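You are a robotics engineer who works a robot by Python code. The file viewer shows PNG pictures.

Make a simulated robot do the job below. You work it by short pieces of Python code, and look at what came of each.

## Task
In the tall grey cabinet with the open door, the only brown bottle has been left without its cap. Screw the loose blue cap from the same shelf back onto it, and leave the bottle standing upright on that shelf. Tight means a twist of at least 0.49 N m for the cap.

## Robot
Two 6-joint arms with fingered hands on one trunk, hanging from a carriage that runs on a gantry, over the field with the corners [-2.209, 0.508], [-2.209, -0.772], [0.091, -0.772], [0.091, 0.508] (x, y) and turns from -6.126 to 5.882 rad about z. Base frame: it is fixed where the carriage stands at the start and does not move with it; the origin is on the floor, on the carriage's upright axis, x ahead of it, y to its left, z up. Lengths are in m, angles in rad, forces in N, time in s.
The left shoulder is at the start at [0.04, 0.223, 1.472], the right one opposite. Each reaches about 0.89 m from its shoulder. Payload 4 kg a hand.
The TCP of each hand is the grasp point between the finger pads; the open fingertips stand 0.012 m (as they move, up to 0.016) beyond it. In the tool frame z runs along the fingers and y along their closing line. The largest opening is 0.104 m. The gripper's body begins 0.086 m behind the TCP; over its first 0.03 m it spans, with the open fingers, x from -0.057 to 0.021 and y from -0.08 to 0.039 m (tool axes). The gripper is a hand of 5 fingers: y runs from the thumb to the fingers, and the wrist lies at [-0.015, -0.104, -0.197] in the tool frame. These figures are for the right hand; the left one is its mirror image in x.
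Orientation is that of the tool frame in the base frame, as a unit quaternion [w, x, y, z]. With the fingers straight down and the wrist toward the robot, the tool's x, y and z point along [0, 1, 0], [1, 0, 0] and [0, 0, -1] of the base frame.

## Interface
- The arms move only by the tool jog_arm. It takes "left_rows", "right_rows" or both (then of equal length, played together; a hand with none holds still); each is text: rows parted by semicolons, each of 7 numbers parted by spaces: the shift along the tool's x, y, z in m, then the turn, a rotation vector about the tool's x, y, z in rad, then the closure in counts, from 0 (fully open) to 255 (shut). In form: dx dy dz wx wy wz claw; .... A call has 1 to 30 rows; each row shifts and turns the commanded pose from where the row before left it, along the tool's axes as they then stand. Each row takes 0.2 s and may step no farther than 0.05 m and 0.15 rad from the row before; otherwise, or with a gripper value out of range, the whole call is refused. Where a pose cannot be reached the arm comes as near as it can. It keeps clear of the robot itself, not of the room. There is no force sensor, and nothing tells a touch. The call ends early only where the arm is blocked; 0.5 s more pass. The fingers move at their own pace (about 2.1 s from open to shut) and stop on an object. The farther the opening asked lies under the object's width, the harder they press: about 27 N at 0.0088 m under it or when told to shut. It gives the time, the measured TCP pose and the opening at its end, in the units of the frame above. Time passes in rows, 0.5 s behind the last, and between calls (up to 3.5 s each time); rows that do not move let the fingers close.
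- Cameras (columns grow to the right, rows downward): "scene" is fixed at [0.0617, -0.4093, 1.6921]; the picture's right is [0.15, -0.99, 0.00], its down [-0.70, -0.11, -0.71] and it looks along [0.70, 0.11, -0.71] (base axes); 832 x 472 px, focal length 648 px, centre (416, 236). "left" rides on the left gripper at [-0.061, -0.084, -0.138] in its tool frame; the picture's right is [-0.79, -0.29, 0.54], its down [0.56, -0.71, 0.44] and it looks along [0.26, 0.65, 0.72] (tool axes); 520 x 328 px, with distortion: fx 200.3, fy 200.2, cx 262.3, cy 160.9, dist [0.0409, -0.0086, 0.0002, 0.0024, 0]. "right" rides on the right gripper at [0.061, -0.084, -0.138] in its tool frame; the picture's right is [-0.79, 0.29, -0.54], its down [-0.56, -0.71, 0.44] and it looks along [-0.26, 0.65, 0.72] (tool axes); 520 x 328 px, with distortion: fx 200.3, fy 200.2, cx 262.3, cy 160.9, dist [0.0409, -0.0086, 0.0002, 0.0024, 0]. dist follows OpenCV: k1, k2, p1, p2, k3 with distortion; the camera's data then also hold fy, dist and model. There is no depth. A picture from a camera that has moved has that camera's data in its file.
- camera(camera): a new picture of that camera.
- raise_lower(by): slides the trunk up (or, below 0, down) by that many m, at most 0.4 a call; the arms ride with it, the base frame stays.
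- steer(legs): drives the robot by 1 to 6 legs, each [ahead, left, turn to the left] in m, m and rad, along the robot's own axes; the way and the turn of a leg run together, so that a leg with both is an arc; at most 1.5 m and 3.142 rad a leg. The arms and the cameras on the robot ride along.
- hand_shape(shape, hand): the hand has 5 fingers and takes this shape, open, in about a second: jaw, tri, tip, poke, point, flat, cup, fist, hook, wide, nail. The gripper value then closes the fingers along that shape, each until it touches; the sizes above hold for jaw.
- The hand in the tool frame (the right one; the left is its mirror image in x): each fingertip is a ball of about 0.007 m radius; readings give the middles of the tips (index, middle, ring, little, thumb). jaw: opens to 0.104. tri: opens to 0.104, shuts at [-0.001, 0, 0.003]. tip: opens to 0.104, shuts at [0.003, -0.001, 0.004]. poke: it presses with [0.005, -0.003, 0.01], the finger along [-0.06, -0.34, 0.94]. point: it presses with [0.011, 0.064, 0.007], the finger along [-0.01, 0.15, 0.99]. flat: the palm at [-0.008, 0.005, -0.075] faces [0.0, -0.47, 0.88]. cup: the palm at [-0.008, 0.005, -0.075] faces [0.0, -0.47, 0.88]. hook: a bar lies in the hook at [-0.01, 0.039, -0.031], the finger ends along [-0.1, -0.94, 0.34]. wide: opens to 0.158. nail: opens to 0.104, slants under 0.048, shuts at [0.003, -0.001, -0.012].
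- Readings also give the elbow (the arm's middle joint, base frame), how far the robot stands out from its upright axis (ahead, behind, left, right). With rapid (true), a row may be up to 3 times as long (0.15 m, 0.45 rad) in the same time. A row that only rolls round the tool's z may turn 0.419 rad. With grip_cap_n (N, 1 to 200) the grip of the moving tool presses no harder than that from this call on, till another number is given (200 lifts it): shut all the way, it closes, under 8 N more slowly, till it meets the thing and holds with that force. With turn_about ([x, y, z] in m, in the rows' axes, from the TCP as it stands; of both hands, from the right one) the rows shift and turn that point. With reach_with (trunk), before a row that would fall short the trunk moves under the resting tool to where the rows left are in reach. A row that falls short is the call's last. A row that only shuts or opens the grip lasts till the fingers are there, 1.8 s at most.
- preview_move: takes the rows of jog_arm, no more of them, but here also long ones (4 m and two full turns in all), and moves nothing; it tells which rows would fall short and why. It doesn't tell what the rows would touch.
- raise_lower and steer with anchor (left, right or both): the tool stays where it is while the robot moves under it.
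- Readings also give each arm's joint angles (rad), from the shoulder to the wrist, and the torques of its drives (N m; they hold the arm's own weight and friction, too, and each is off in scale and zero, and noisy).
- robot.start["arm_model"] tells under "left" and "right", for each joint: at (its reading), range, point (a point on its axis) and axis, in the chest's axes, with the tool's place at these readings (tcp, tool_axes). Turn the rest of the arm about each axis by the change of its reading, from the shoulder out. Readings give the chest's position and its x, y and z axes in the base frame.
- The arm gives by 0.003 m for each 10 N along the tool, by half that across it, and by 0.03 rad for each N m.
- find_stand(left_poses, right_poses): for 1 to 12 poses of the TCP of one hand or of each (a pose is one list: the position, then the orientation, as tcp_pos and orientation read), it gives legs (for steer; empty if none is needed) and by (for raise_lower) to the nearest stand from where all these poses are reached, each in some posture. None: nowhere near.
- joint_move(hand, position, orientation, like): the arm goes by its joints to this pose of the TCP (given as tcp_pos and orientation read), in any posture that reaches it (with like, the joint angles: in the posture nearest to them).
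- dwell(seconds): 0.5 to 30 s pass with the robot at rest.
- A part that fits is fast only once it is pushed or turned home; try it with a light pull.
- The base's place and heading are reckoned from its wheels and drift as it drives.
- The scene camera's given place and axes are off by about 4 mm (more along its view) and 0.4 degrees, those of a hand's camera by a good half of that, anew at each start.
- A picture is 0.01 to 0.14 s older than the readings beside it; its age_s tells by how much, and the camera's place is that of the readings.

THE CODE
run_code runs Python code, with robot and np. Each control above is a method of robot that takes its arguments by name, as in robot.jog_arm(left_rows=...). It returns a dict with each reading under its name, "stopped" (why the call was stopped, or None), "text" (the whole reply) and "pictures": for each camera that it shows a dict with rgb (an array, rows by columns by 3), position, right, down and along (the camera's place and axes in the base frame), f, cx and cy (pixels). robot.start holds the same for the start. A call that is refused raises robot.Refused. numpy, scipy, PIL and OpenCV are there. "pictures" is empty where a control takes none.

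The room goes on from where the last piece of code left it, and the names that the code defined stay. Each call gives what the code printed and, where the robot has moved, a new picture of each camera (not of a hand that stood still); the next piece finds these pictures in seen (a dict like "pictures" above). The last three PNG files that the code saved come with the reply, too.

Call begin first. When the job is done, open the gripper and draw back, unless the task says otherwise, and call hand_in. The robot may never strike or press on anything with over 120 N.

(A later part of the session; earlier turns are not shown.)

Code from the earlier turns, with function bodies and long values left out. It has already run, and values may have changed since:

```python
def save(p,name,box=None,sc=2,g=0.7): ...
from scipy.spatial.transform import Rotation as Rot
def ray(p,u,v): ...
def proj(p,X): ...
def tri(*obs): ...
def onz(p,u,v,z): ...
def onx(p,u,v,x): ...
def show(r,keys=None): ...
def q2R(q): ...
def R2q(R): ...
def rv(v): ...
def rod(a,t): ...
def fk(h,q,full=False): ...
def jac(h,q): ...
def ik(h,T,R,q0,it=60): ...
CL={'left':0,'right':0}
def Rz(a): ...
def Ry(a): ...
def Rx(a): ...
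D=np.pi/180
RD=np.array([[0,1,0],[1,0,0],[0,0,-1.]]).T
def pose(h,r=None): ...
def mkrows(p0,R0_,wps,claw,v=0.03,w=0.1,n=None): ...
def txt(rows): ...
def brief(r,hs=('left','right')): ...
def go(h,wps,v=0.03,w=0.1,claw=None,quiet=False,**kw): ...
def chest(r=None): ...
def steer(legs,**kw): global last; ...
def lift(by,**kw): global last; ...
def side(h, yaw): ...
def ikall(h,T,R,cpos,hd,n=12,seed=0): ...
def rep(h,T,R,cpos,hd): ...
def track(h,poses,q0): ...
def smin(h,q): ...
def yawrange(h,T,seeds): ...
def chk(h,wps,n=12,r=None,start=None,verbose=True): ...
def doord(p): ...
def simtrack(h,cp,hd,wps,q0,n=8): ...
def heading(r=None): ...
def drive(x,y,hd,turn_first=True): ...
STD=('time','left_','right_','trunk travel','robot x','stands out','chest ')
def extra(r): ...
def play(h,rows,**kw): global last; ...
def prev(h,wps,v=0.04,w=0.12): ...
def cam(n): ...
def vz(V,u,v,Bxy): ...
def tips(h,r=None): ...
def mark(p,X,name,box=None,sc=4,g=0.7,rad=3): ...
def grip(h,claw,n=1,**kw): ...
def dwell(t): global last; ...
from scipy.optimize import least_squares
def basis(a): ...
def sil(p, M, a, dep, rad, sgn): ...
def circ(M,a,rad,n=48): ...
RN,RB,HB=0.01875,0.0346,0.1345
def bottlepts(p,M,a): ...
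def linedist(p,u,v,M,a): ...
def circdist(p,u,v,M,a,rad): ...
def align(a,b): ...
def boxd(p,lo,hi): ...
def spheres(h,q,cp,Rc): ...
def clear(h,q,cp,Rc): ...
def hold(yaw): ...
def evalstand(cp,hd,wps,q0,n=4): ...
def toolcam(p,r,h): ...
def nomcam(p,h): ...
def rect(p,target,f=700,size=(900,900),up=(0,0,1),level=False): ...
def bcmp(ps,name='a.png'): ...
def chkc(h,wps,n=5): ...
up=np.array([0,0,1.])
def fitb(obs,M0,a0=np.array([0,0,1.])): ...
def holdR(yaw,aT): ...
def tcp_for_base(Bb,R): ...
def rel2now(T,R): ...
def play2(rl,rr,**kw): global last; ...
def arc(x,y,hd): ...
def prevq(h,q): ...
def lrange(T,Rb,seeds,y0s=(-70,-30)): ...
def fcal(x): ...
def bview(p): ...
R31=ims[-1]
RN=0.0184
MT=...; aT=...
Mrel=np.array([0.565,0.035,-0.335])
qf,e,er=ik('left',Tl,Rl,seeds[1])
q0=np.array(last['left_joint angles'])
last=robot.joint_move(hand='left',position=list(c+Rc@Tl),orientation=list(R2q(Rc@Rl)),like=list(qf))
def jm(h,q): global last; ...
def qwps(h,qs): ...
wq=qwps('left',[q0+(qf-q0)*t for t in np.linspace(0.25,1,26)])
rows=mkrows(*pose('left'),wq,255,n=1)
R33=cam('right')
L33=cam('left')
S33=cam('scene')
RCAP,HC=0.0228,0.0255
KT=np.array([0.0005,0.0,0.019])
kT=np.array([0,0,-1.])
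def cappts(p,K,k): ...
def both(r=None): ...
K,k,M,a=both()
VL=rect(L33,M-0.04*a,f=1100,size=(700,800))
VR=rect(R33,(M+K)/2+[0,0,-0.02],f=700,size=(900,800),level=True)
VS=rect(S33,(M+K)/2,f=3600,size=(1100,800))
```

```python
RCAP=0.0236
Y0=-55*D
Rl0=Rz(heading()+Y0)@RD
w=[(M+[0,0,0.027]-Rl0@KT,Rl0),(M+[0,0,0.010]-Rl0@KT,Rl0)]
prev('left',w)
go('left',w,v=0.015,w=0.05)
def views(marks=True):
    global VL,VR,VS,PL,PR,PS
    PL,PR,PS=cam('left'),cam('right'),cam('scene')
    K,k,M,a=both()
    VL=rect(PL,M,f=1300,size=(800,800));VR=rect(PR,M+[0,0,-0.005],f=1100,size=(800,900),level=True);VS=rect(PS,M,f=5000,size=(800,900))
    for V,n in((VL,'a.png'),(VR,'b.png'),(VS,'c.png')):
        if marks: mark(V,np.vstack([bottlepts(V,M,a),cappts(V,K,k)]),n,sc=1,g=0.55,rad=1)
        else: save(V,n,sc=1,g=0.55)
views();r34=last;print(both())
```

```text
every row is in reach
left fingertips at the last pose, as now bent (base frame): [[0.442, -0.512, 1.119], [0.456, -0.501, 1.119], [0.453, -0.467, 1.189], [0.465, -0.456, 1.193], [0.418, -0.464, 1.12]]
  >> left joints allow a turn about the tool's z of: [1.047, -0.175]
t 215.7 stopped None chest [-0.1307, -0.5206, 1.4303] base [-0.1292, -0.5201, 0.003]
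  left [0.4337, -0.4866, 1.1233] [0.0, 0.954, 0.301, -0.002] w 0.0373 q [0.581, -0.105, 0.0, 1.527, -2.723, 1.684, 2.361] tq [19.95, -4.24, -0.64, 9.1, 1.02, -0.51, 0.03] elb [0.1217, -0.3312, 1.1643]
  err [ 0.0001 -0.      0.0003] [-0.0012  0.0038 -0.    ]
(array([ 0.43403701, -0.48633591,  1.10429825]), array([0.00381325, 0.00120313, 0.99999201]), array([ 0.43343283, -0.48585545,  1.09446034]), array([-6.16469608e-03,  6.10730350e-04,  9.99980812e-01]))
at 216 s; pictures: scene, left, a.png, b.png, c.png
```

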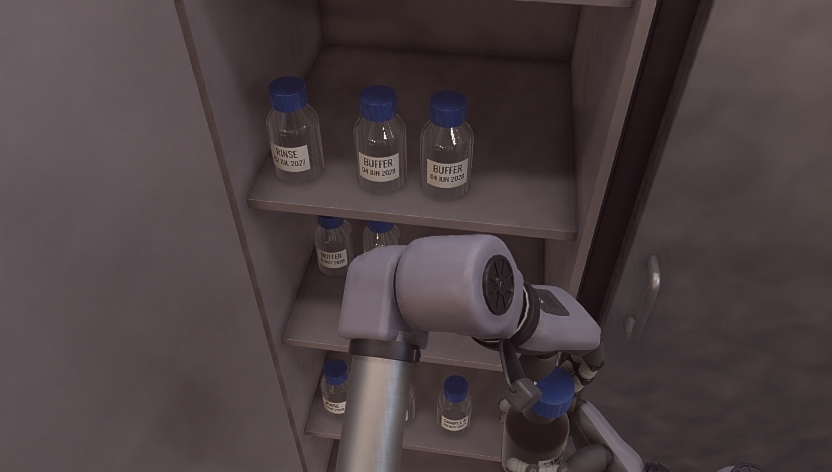

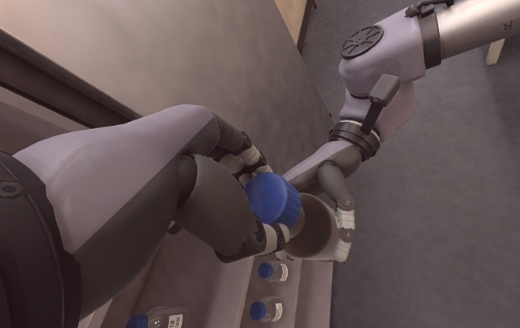

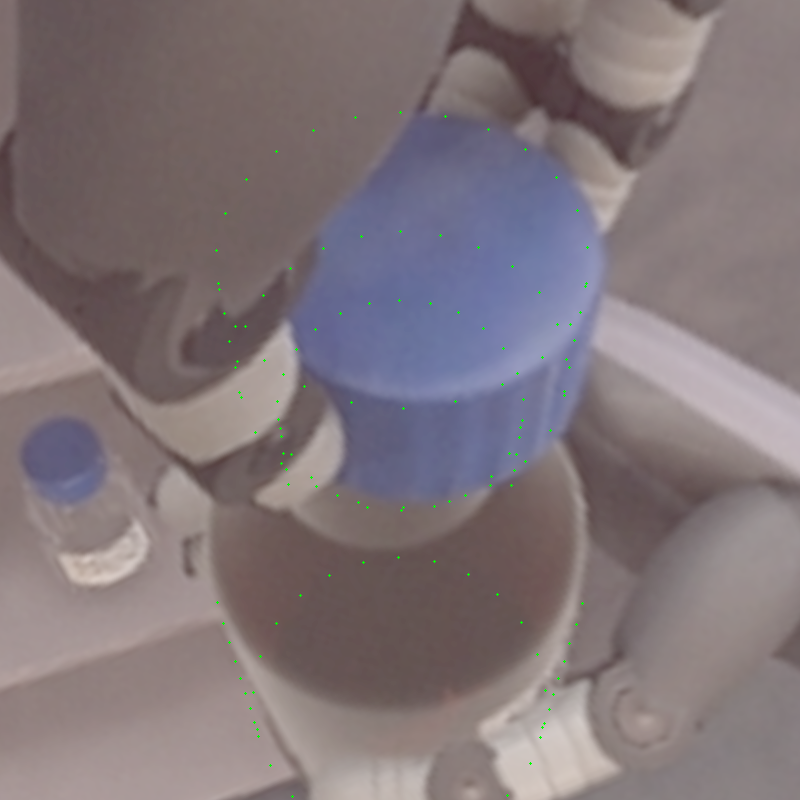

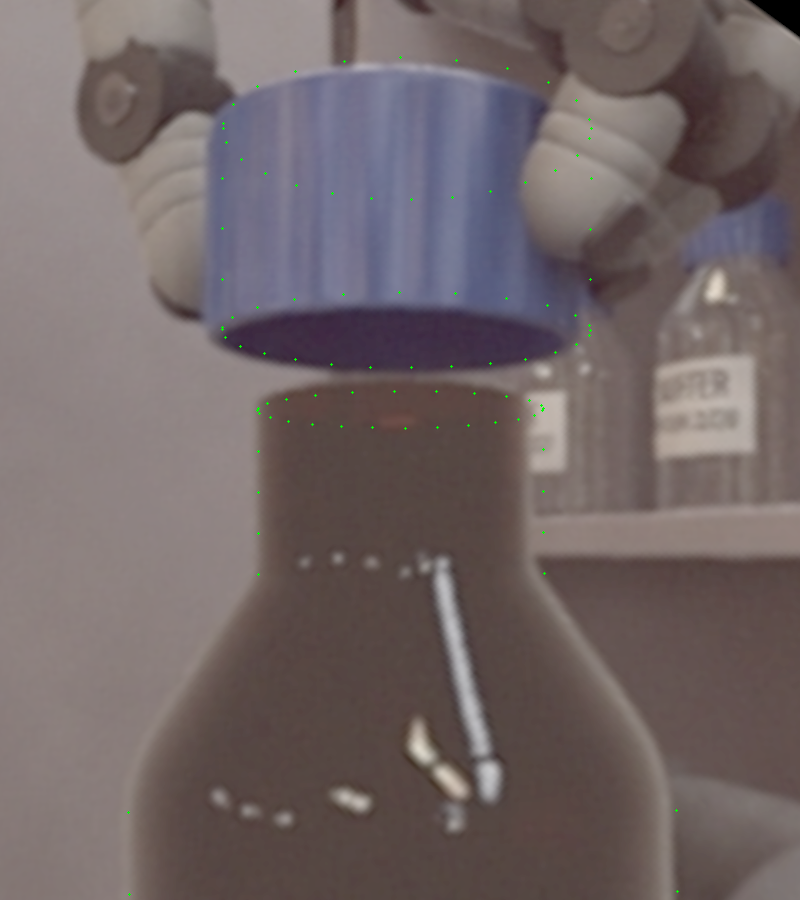

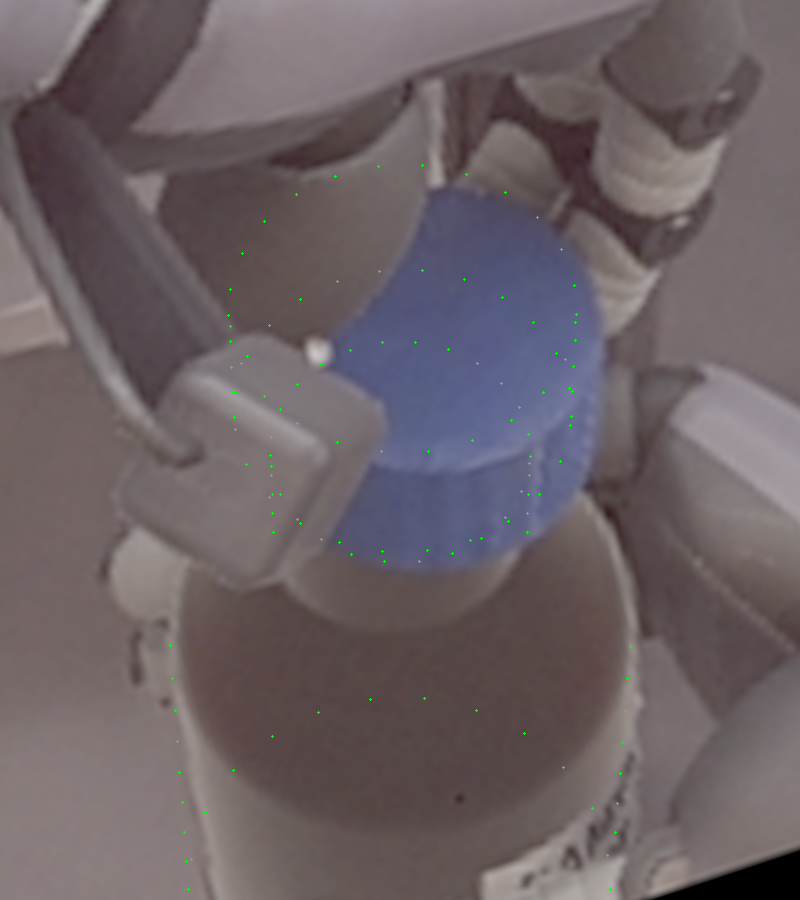

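```python
def cdist(p,u,v,M,a,rad):
    uv=proj(p,circ(M,a,rad,180));d=np.hypot(uv[:,0]-u,uv[:,1]-v);i=d.argmin()
    t=uv[(i+1)%180]-uv[i-1];n=np.array([-t[1],t[0]])/np.linalg.norm(t)
    if n@(uv[i]-uv.mean(0))<0:n=-n
    return n@(np.array([u,v])-uv[i])*np.linalg.norm(M-p['position'])/p['f']
def jointfit(obs,K0,k0,M0,a0,free=True):
    cams=list(obs)
    def un(x):
        k=k0+np.r_[x[3:5],0];a=a0+np.r_[x[8:10],0]
        return K0+x[:3],k/np.linalg.norm(k),M0+x[5:8],a/np.linalg.norm(a),RCAP+x[10],HC+x[11],RN+x[12],0.022+x[13]
    def f(x):
        K,k,M,a,rc,hc,rn,hn=un(x);r=[]
        for i,(V,d) in enumerate(cams):
            p=dict(V);off=x[14+3*i:17+3*i];p['position']=V['position']+off;r+=list(off/0.003*0.0003)
            for kind,pts in d.items():
                for u,v in pts:
                    if kind=='cside': r.append(linedist(p,u,v,K,k)-rc)
                    elif kind=='ctop': r.append(cdist(p,u,v,K+hc*k,k,rc-0.0004))
                    elif kind=='cbot': r.append(cdist(p,u,v,K,k,rc))
                    elif kind=='cin': r.append(cdist(p,u,v,K,k,rc-0.001))
                    elif kind=='neck': r.append(linedist(p,u,v,M,a)-rn)
                    elif kind=='body': r.append(linedist(p,u,v,M,a)-RB)
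                    elif kind=='rim': r.append(cdist(p,u,v,M,a,rn))
                    elif kind=='nbase': r.append(cdist(p,u,v,M-hn*a,a,rn))
        r+=list(x[10:14]/0.001*0.0003)+list(x[[3,4,8,9]]/0.05*0.0003)
        return np.array(r)*1000
    s_=least_squares(f,np.zeros(14+3*len(cams)),x_scale=[.001]*3+[.01]*2+[.001]*3+[.01]*2+[.001]*(4+3*len(cams)),loss='soft_l1',f_scale=0.4)
    K,k,M,a,rc,hc,rn,hn=un(s_.x)
    print('K-M',(K-M).round(4),'k',k.round(3),'a',a.round(3),'dims',np.round([rc,hc,rn,hn],4),'rms',np.sqrt(np.mean(s_.fun**2)).round(2),'camoff',s_.x[14:].round(4))
    return K,k,M,a,s_
oR={'cside':[(209,135),(206,230),(203,315)],'cbot':[(230,350),(300,366),(390,373),(480,369),(550,355)],'cin':[(260,318),(330,308),(400,306),(470,310),(540,321)],'ctop':[(240,97),(310,72),(390,62),(460,68),(540,92)],
 'neck':[(255,420),(257,560),(534,420),(534,555)],'body':[(126,820),(128,890),(671,810),(674,890)],'rim':[(300,385),(395,377),(490,385)]}
oL={'ctop':[(440,113),(500,128),(560,170),(595,220),(330,380),(400,398),(470,395),(540,365)],'cside':[(603,290),(583,400)],'cbot':[(360,495),(420,501),(480,490),(540,455)],
 'body':[(215,580),(290,770),(585,560),(570,640)],'nbase':[(300,515),(350,542),(395,548),(450,535),(485,500)]}
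oS={'ctop':[(450,187),(520,205),(580,260),(400,468),(450,470),(520,450),(575,405)],'cside':[(605,380),(601,430)],'cbot':[(340,550),(420,572),(480,565),(550,525)],
 'body':[(176,650),(205,850),(637,650),(628,750)],'nbase':[(290,580),(340,618),(395,630),(450,620),(510,570)]}
Kf,kf,Mf,af,sj=jointfit([(VR,oR),(VL,oL),(VS,oS)],*both())
for i,(V,n) in enumerate(((VR,'b.png'),(VL,'a.png'),(VS,'c.png'))):
    p=dict(V);p['position']=V['position']+sj.x[14+3*i:17+3*i]
    mark(p,np.vstack([bottlepts(p,Mf,af),circ(Kf,kf,RCAP+sj.x[10],36),circ(Kf+(HC+sj.x[11])*kf,kf,RCAP+sj.x[10],36)]),n,sc=1,g=0.55,rad=2)
```

```text
K-M [-0.0025 -0.0044  0.0071] k [-0.001 -0.014  1.   ] a [0.007 0.037 0.999] dims [0.0237 0.0255 0.0183 0.0213] rms 0.27 camoff [ 0.001  -0.0012 -0.0002 -0.0021  0.0004 -0.0002  0.0009  0.0007  0.0004]
at 216 s; pictures: b.png, a.png, c.png
```

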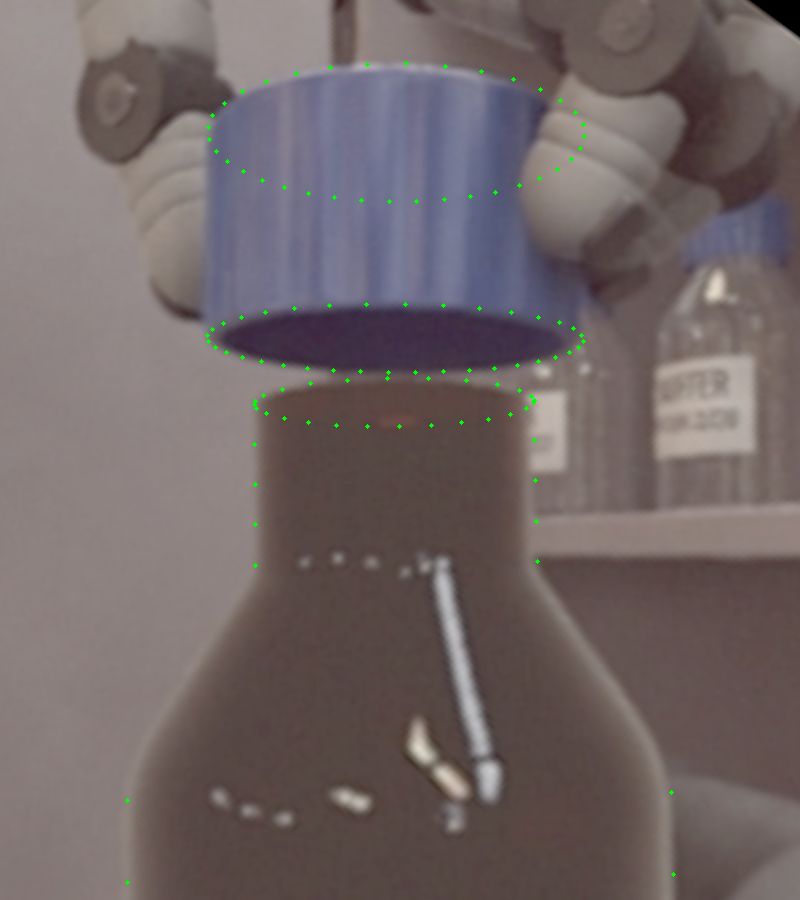

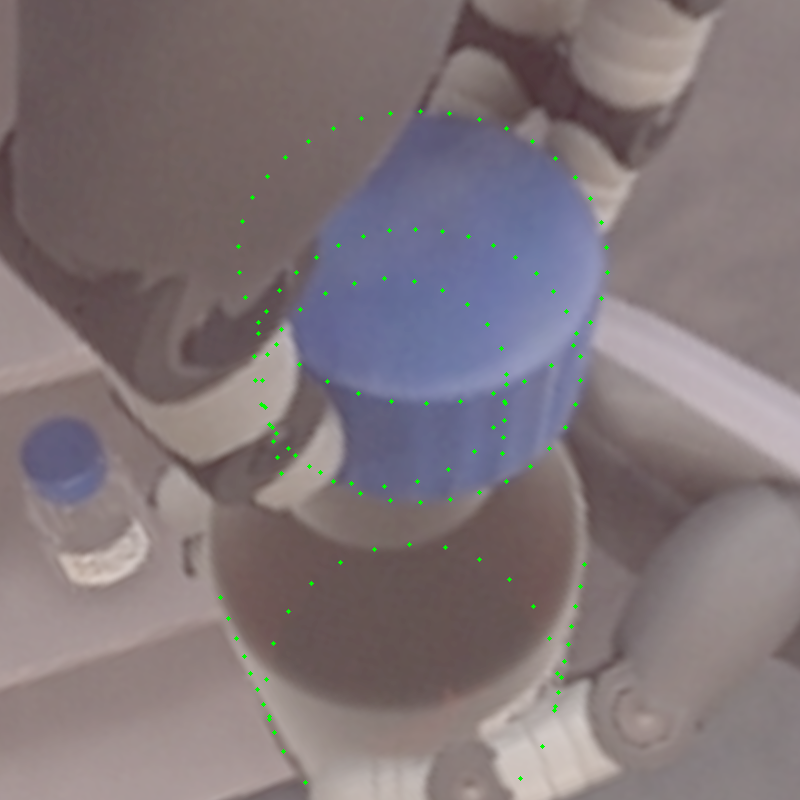

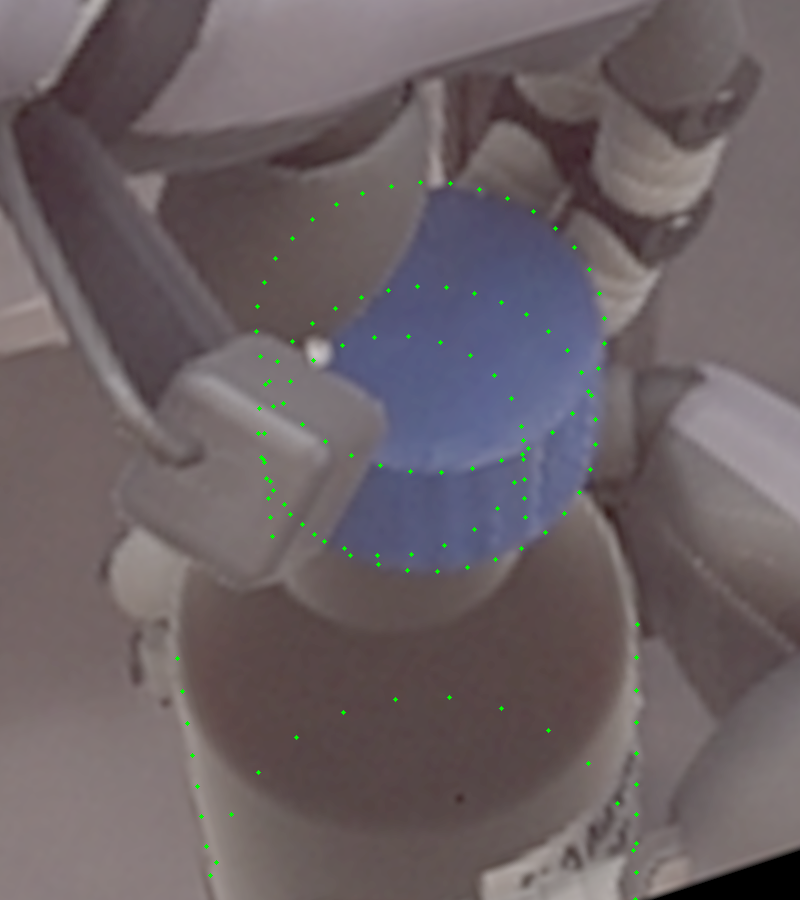

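```python
RCAP=0.0237;RN=0.0183
pl,Rl_=pose('left');pr,Rr=pose('right')
KT=Rl_.T@(Kf-pl);kT=Rl_.T@kf;MT=Rr.T@(Mf-pr);aT=Rr.T@af;print(KT,kT,MT,aT)
def relrows(h,d,rot,about,n=1,claw=None):
    # rigid move of hand h: rotate by rotvec rot (base axes) about point 'about', and shift by d; n rows
    p,R=pose(h);wps=[]
    for i in range(1,n+1):
        Q=rv(np.array(rot,float)*i/n);wps.append((about+Q@(p-about)+np.array(d,float)*i/n,Q@R))
    return mkrows(p,R,wps,CL[h] if claw is None else claw,n=1)
def rotv(a,b): return Rot.from_matrix(align(a,b)).as_rotvec()
dl=Mf+0.005*up-Kf
play2(relrows('left',dl,rotv(kf,up),Kf,3),relrows('right',[0,0,0],rotv(af,up),Mf,3));brief(last)
views();print(both())
```

```text
[-0.00188297  0.00109278  0.02070356] [-0.01276216  0.00985557 -0.99986999] [ 0.07633877  0.01508066 -0.03127859] [ 0.98204456  0.17810637 -0.06218199]
  >> left joints allow a turn about the tool's z of: [1.222, -0.175]
  >> right joints allow a turn about the tool's z of: [0.349, -0.175]
t 216.8 stopped None chest [-0.1306, -0.5206, 1.4302] base [-0.1292, -0.5201, 0.003]
  left [0.4374, -0.4831, 1.1215] [0.006, 0.954, 0.301, -0.003] w 0.0373 q [0.583, -0.086, 0.0, 1.513, -2.698, 1.67, 2.358] tq [20.4, -3.65, -0.83, 8.93, 0.97, -0.43, 0.07] elb [0.1216, -0.3287, 1.1594]
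  right [0.4312, -0.4582, 1.0181] [-0.481, 0.42, 0.596, 0.487] w 0.0478 q [0.41, -0.122, 0.0, 1.021, 1.602, -1.054, -0.368] tq [16.97, -3.09, 0.39, 7.81, 1.69, -0.38, -0.01] elb [0.0719, -0.7025, 1.129]
(array([ 0.43644146, -0.48534955,  1.10082639]), array([-0.00268486, -0.00215156,  0.99999408]), array([ 0.43685859, -0.48392833,  1.09772046]), array([0.00151448, 0.00116156, 0.99999818]))
at 217 s; pictures: scene, right, left, a.png, b.png, c.png
```

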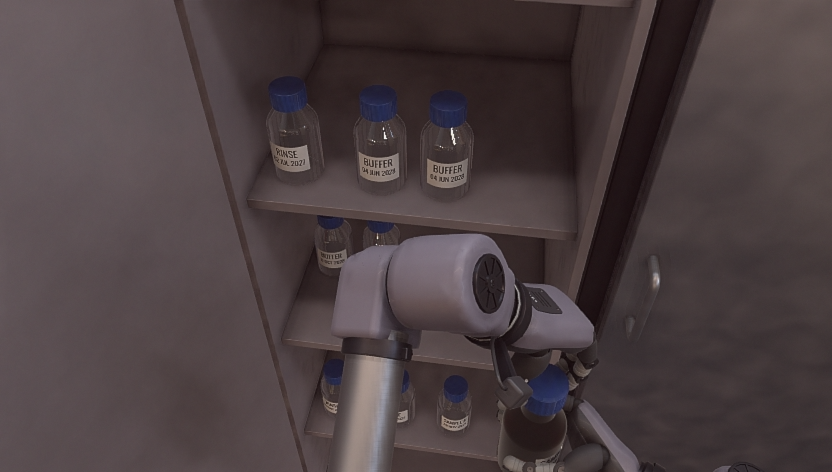

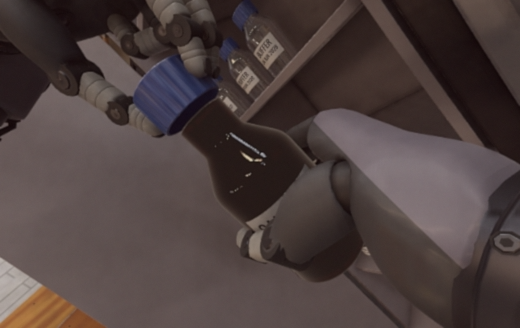

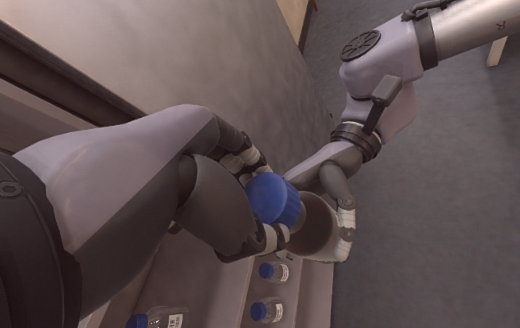

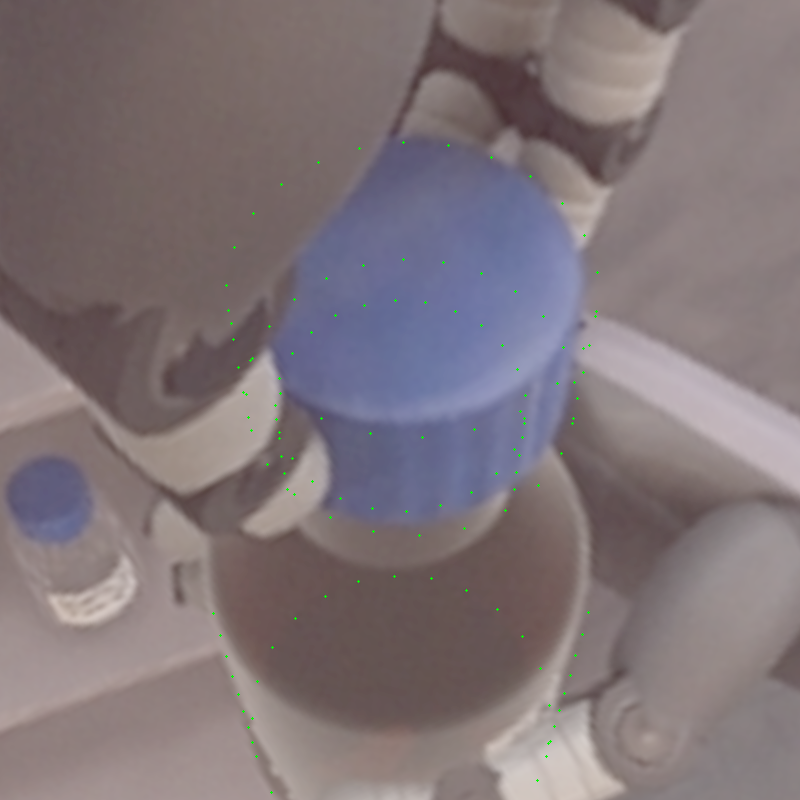

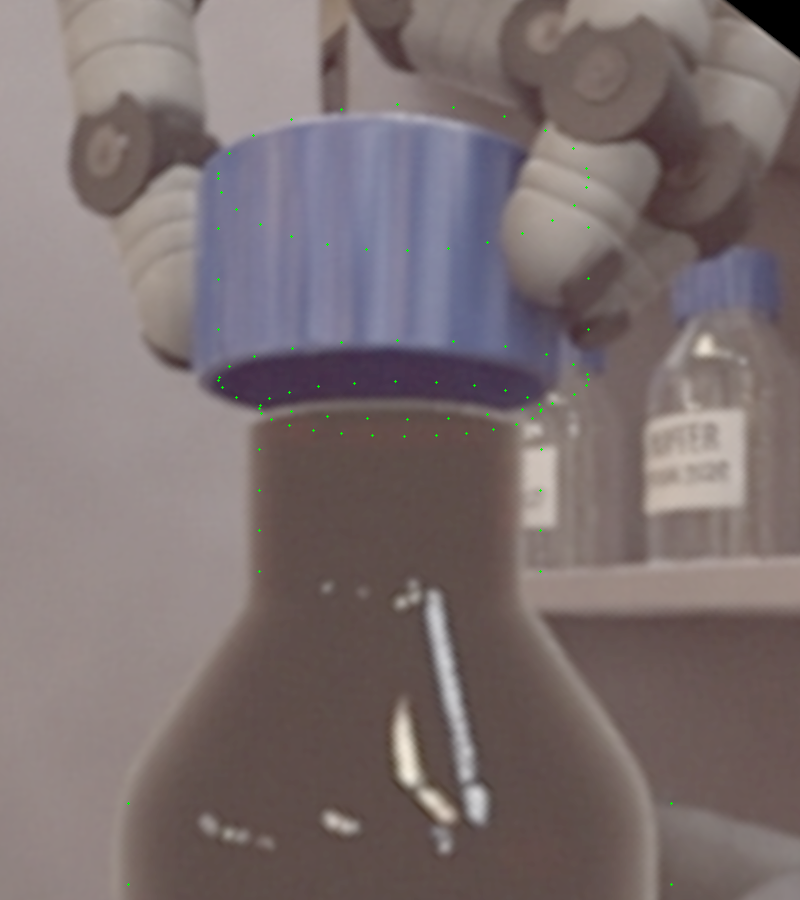

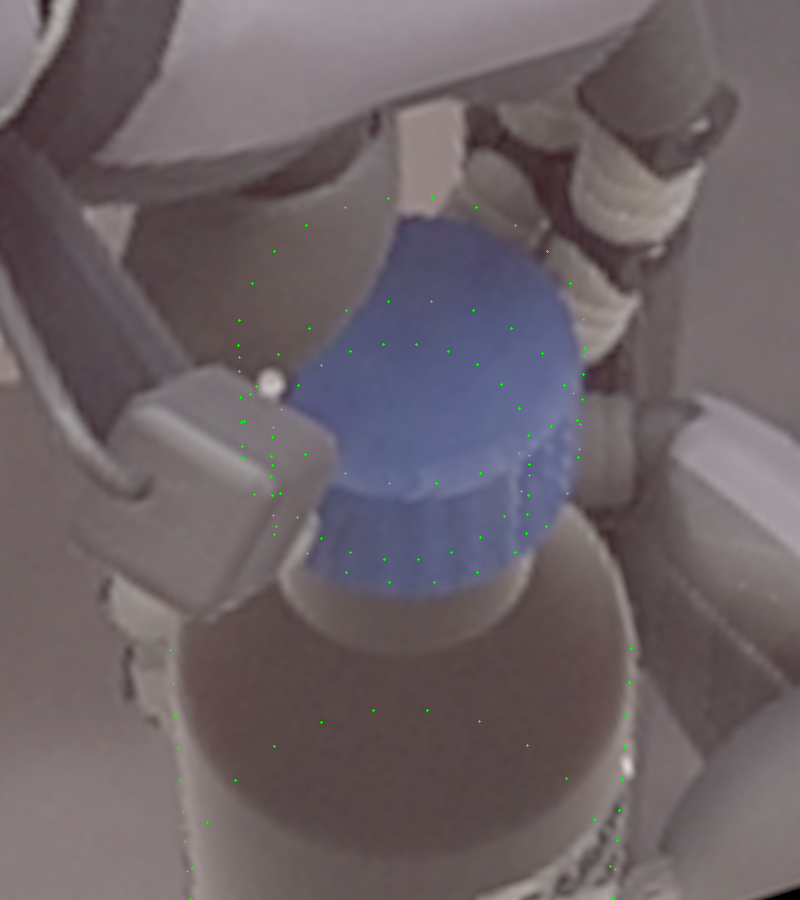

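```python
def st(tag=''):
    K,k,M,a=both();print(tag,'t',last['time'],'K-M',((K-M)*1000).round(1),'Mz %.4f'%M[2],'L',last['left_joint torques'],'R',last['right_joint torques'],'w',last['left_gripper_width'],last['right_gripper_width'])
def extra(r):
    for l in r['text'].split('\n'):
        if not l.startswith(STD) and 'joints allow' not in l: print('  >>',l)
def nudge(h,d,n=1,**kw): return play(h,relrows(h,d,[0,0,0],np.zeros(3),n),**kw)
def tview(p): return rect(nomcam(p,'right'),MT-0.005*aT,f=700,size=(420,600),up=aT,level=True)
def tcmp(ps,name='a.png'):
    im=np.hstack([tview(p)['rgb'] for p in ps]).copy()
    for y in range(0,600,50): im[y,::3,1]=200
    save(im,name,sc=1,g=0.6)
st('start');tq0=np.array(last['right_joint torques']);ims=[]
for i in range(4):
    nudge('left',[0.0005*(i==0),-0.0003*(i==0),-0.003]);st(i);ims.append(cam('right'))
    if abs(last['right_joint torques'][4]-tq0[4])>0.5: break
tcmp(ims)
```

```text
start t 216.8 K-M [-0.4 -1.4  3.1] Mz 1.0977 L [20.4, -3.65, -0.83, 8.93, 0.97, -0.43, 0.07] R [16.97, -3.09, 0.39, 7.81, 1.69, -0.38, -0.01] w 0.0373 0.0478
0 t 217.5 K-M [-0.3  0.1 -0.9] Mz 1.0973 L [20.04, -4.41, -0.75, 9.08, 0.95, -0.49, 0.06] R [16.9, -3.43, 0.48, 8.11, 1.63, -0.32, 0.03] w 0.0374 0.0478
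1 t 218.2 K-M [-1.4 -0.1 -3.6] Mz 1.0973 L [20.08, -3.15, -0.92, 8.97, 0.99, -0.54, 0.06] R [16.99, -3.59, 0.38, 7.76, 1.67, -0.29, 0.0] w 0.0369 0.0478
2 t 218.9 K-M [-1.   0.6 -5.7] Mz 1.0973 L [19.59, -4.38, -0.82, 9.23, 0.96, -0.53, 0.04] R [17.12, -3.64, 0.41, 7.76, 1.65, -0.29, 0.02] w 0.0373 0.0478
3 t 219.6 K-M [-1.   0.7 -9.3] Mz 1.0973 L [20.11, -3.46, -0.87, 9.11, 0.99, -0.44, 0.02] R [16.94, -3.57, 0.19, 7.89, 1.63, -0.3, 0.01] w 0.0372 0.0478
at 220 s; pictures: scene, left, a.png
```

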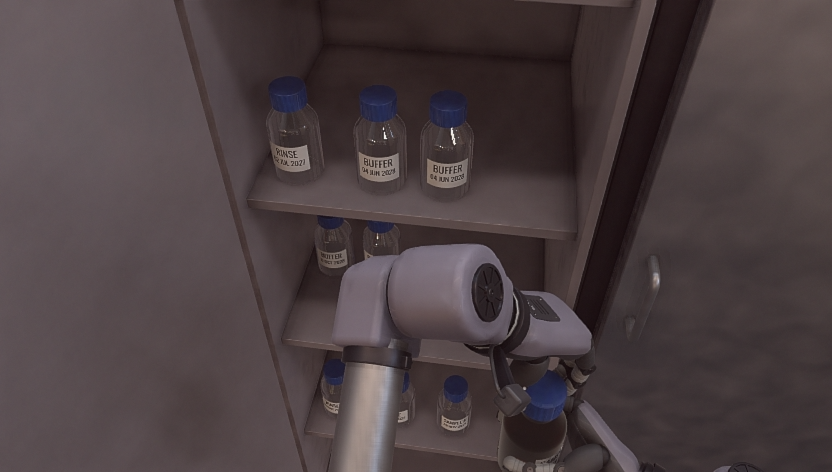

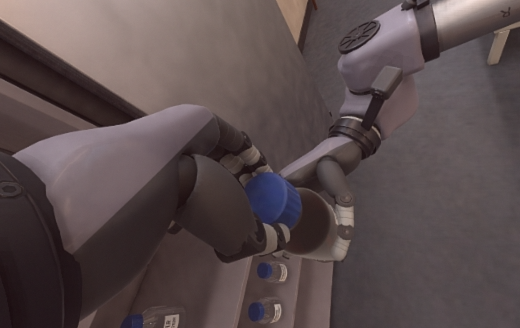

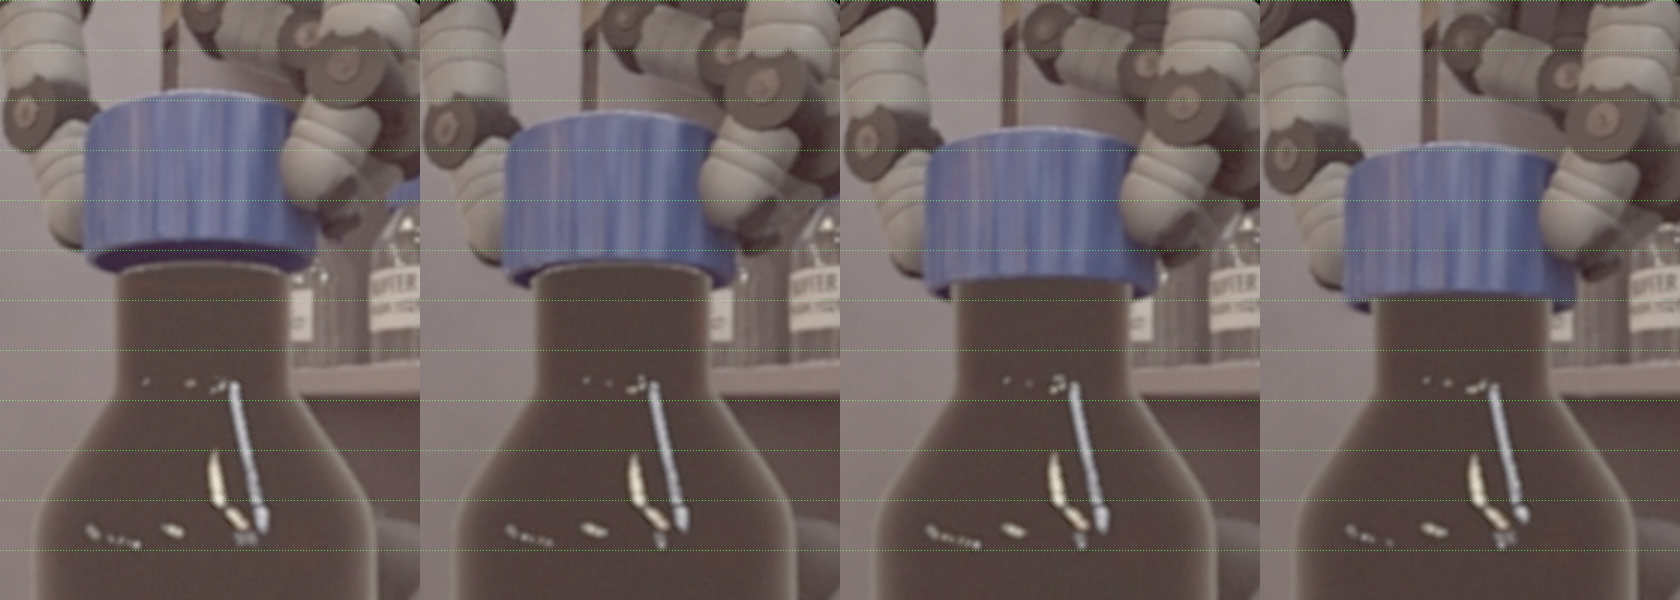

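```python
ims=[]
for i in range(7):
    nudge('left',[0.0006*(i==0),-0.0004*(i==0),-0.002]);st(i);ims.append(cam('right'))
    if abs(last['right_joint torques'][4]-1.65)>0.3: break
tcmp(ims[-4:])
```

```text
0 t 220.3 K-M [ -0.6  -1.2 -10.7] Mz 1.0973 L [19.93, -4.65, -0.83, 9.22, 1.05, -0.5, 0.05] R [17.18, -3.53, 0.37, 7.85, 1.67, -0.38, -0.02] w 0.0374 0.0478
1 t 221.0 K-M [  0.6  -1.6 -12.7] Mz 1.0973 L [20.19, -3.25, -0.77, 9.27, 1.02, -0.5, 0.07] R [16.98, -3.75, 0.37, 7.82, 1.7, -0.35, -0.01] w 0.0374 0.0478
2 t 221.7 K-M [ -0.6  -0.8 -14.4] Mz 1.0973 L [19.75, -3.93, -0.95, 9.11, 1.0, -0.57, 0.03] R [16.67, -4.28, 0.36, 8.33, 1.54, -0.31, 0.03] w 0.0374 0.0478
3 t 222.4 K-M [  0.5  -0.4 -17.2] Mz 1.0973 L [19.89, -3.61, -0.9, 9.01, 1.08, -0.61, 0.05] R [17.17, -3.6, 0.3, 7.68, 1.71, -0.41, -0.05] w 0.0375 0.0478
4 t 223.1 K-M [ -0.1  -0.9 -17.8] Mz 1.0972 L [19.53, -3.89, -0.92, 9.11, 1.08, -0.68, 0.06] R [17.14, -4.23, 0.38, 7.73, 1.61, -0.42, -0.05] w 0.0374 0.0481
5 t 223.8 K-M [ -0.2  -1.  -16.4] Mz 1.0945 L [18.37, -4.29, -0.94, 8.37, 0.67, -0.54, 0.06] R [18.47, -4.34, 0.18, 8.86, 2.2, -0.73, -0.02] w 0.0374 0.0482
at 224 s; pictures: scene, left, a.png
```

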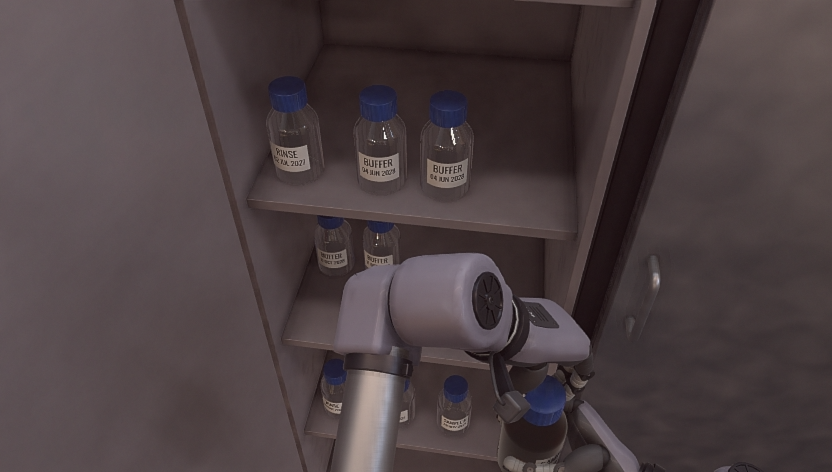

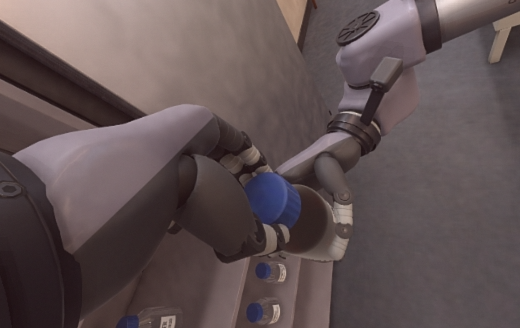

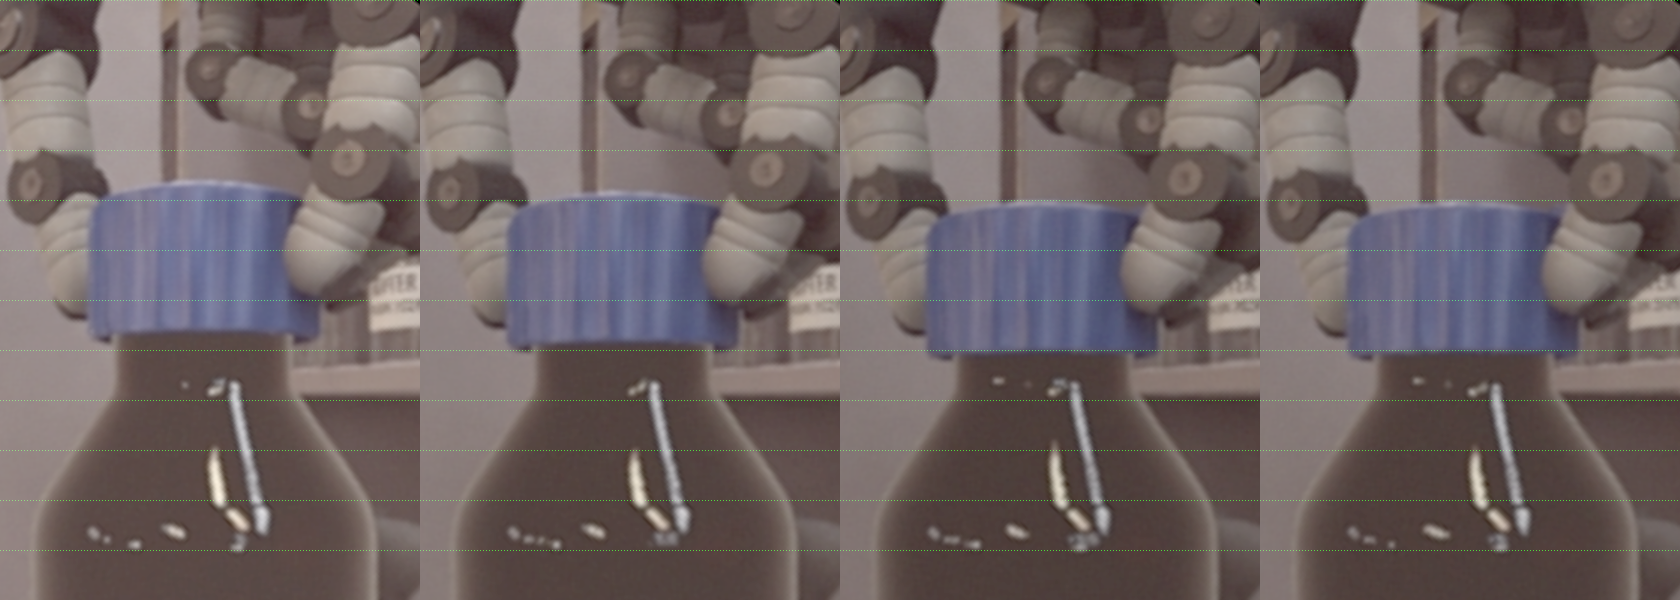

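```python
KT=np.array([-0.0007,0.0003,KT[2]])
def lyaw():
    R=pose('left')[1];return (np.arctan2(R[1,1],R[0,1])-heading())/D
def turn(deg,dz=0.0,step=0.08,**kw):
    K,k,M,a=both();n=max(1,int(np.ceil(abs(deg*D)/step)))
    return play('left',relrows('left',[0,0,dz],[0,0,-deg*D],K,n),**kw)
ims=[ims[-1]]
for i in range(3):
    turn(22,-0.0004);st('yaw %.1f'%lyaw());ims.append(cam('right'))
tcmp(ims);print(last['left_joint angles'])
```

```text
yaw -77.1 t 225.3 K-M [  0.4   0.3 -16.9] Mz 1.0944 L [19.79, -2.5, -0.74, 7.61, 0.72, -0.26, -0.02] R [19.56, -4.69, 0.26, 9.07, 2.49, -0.7, -0.02] w 0.0373 0.0481
yaw -99.0 t 226.8 K-M [  0.1  -0.2 -18.2] Mz 1.0943 L [21.31, -3.8, -0.93, 7.65, 0.72, -0.26, -0.1] R [19.52, -5.23, 0.36, 9.25, 2.62, -0.87, -0.04] w 0.0373 0.0483
yaw -120.9 t 228.3 K-M [ -0.2  -0.3 -18.3] Mz 1.0943 L [22.55, -4.08, -0.93, 7.0, 0.72, 0.16, -0.07] R [19.53, -5.55, 0.27, 9.9, 2.44, -0.54, 0.11] w 0.0372 0.0481
[0.941, -0.089, 0.0, 0.74, -2.573, 1.946, 1.253]
at 228 s; pictures: scene, left, a.png
```

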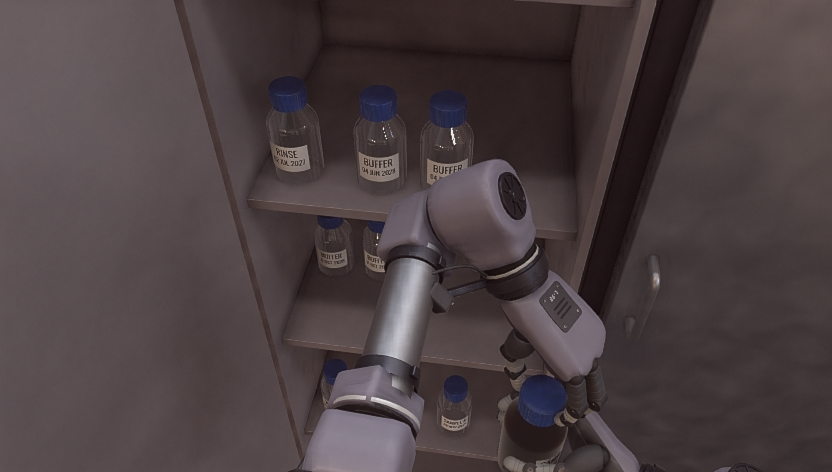

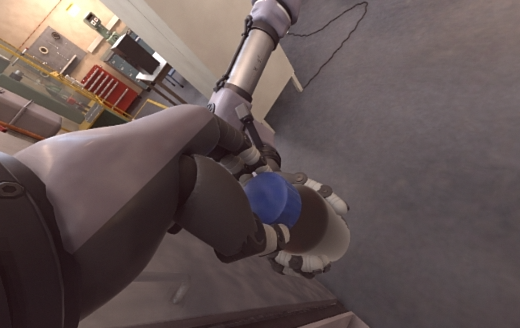

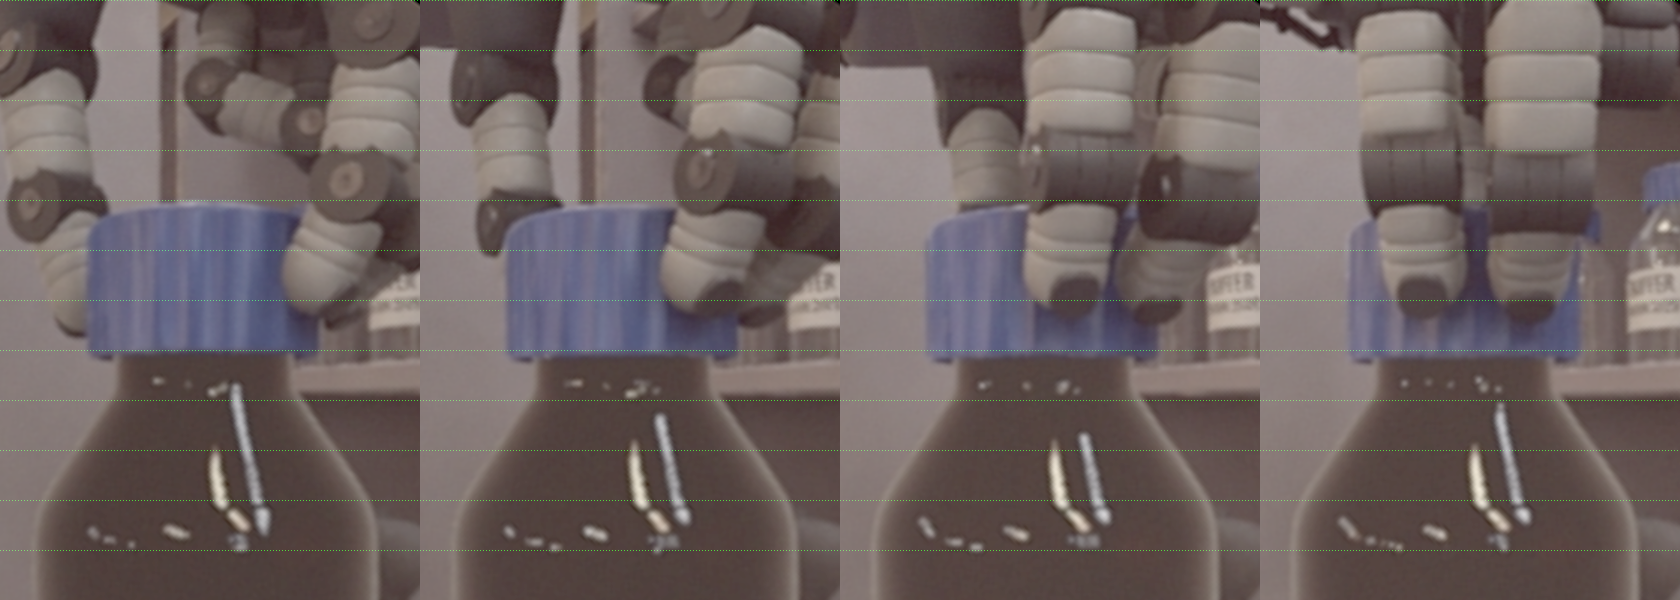

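```python
ims=[ims[-1]]
nudge('left',[0,0,0.003]);st('up3');ims.append(cam('right'))
nudge('left',[0,0,0.002]);st('up5');ims.append(cam('right'))
nudge('left',[0,0,-0.002]);st('back')
grip('left',105);st('open');ims.append(cam('right'))
tcmp(ims)
```

```text
up3 t 229.0 K-M [ -1.   -0.4 -17.9] Mz 1.0963 L [23.1, -3.75, -0.88, 8.32, 1.16, 0.28, 0.03] R [17.37, -4.54, 0.17, 8.37, 1.83, -0.35, -0.04] w 0.037 0.0482
up5 t 229.7 K-M [ -1.4  -0.1 -19. ] Mz 1.0968 L [25.76, -5.51, -0.85, 8.75, 1.58, 0.39, -0.01] R [15.65, -3.85, 0.34, 7.54, 1.22, -0.28, -0.05] w 0.037 0.0478
back t 230.4 K-M [ -1.2   0.1 -17.1] Mz 1.0959 L [24.67, -3.89, -0.91, 9.12, 1.36, 0.38, 0.08] R [17.27, -4.23, 0.42, 7.62, 1.64, -0.42, -0.08] w 0.0373 0.048
t 232.1 stopped None chest [-0.1307, -0.5206, 1.4302] base [-0.1292, -0.5201, 0.003]
  left [0.4375, -0.4842, 1.0996] [0.006, 0.963, -0.268, -0.005] w 0.0616 q [0.942, -0.089, 0.0, 0.738, -2.571, 1.948, 1.257] tq [24.76, -2.89, -0.88, 8.74, 1.09, 0.37, 0.05] elb [0.2029, -0.3294, 1.2552]
  tips [[-0.0095, 0.0376, 0.0044], [0.0103, 0.0374, 0.0043], [0.0262, -0.0073, -0.0563], [0.0418, -0.0106, -0.0635], [0.0002, -0.0386, 0.0029]]
open t 232.1 K-M [ -1.4  -0.8 -17.1] Mz 1.0960 L [24.76, -2.89, -0.88, 8.74, 1.09, 0.37, 0.05] R [16.9, -3.63, 0.44, 7.94, 1.69, -0.3, 0.02] w 0.0616 0.048
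at 232 s; pictures: scene, left, a.png
```

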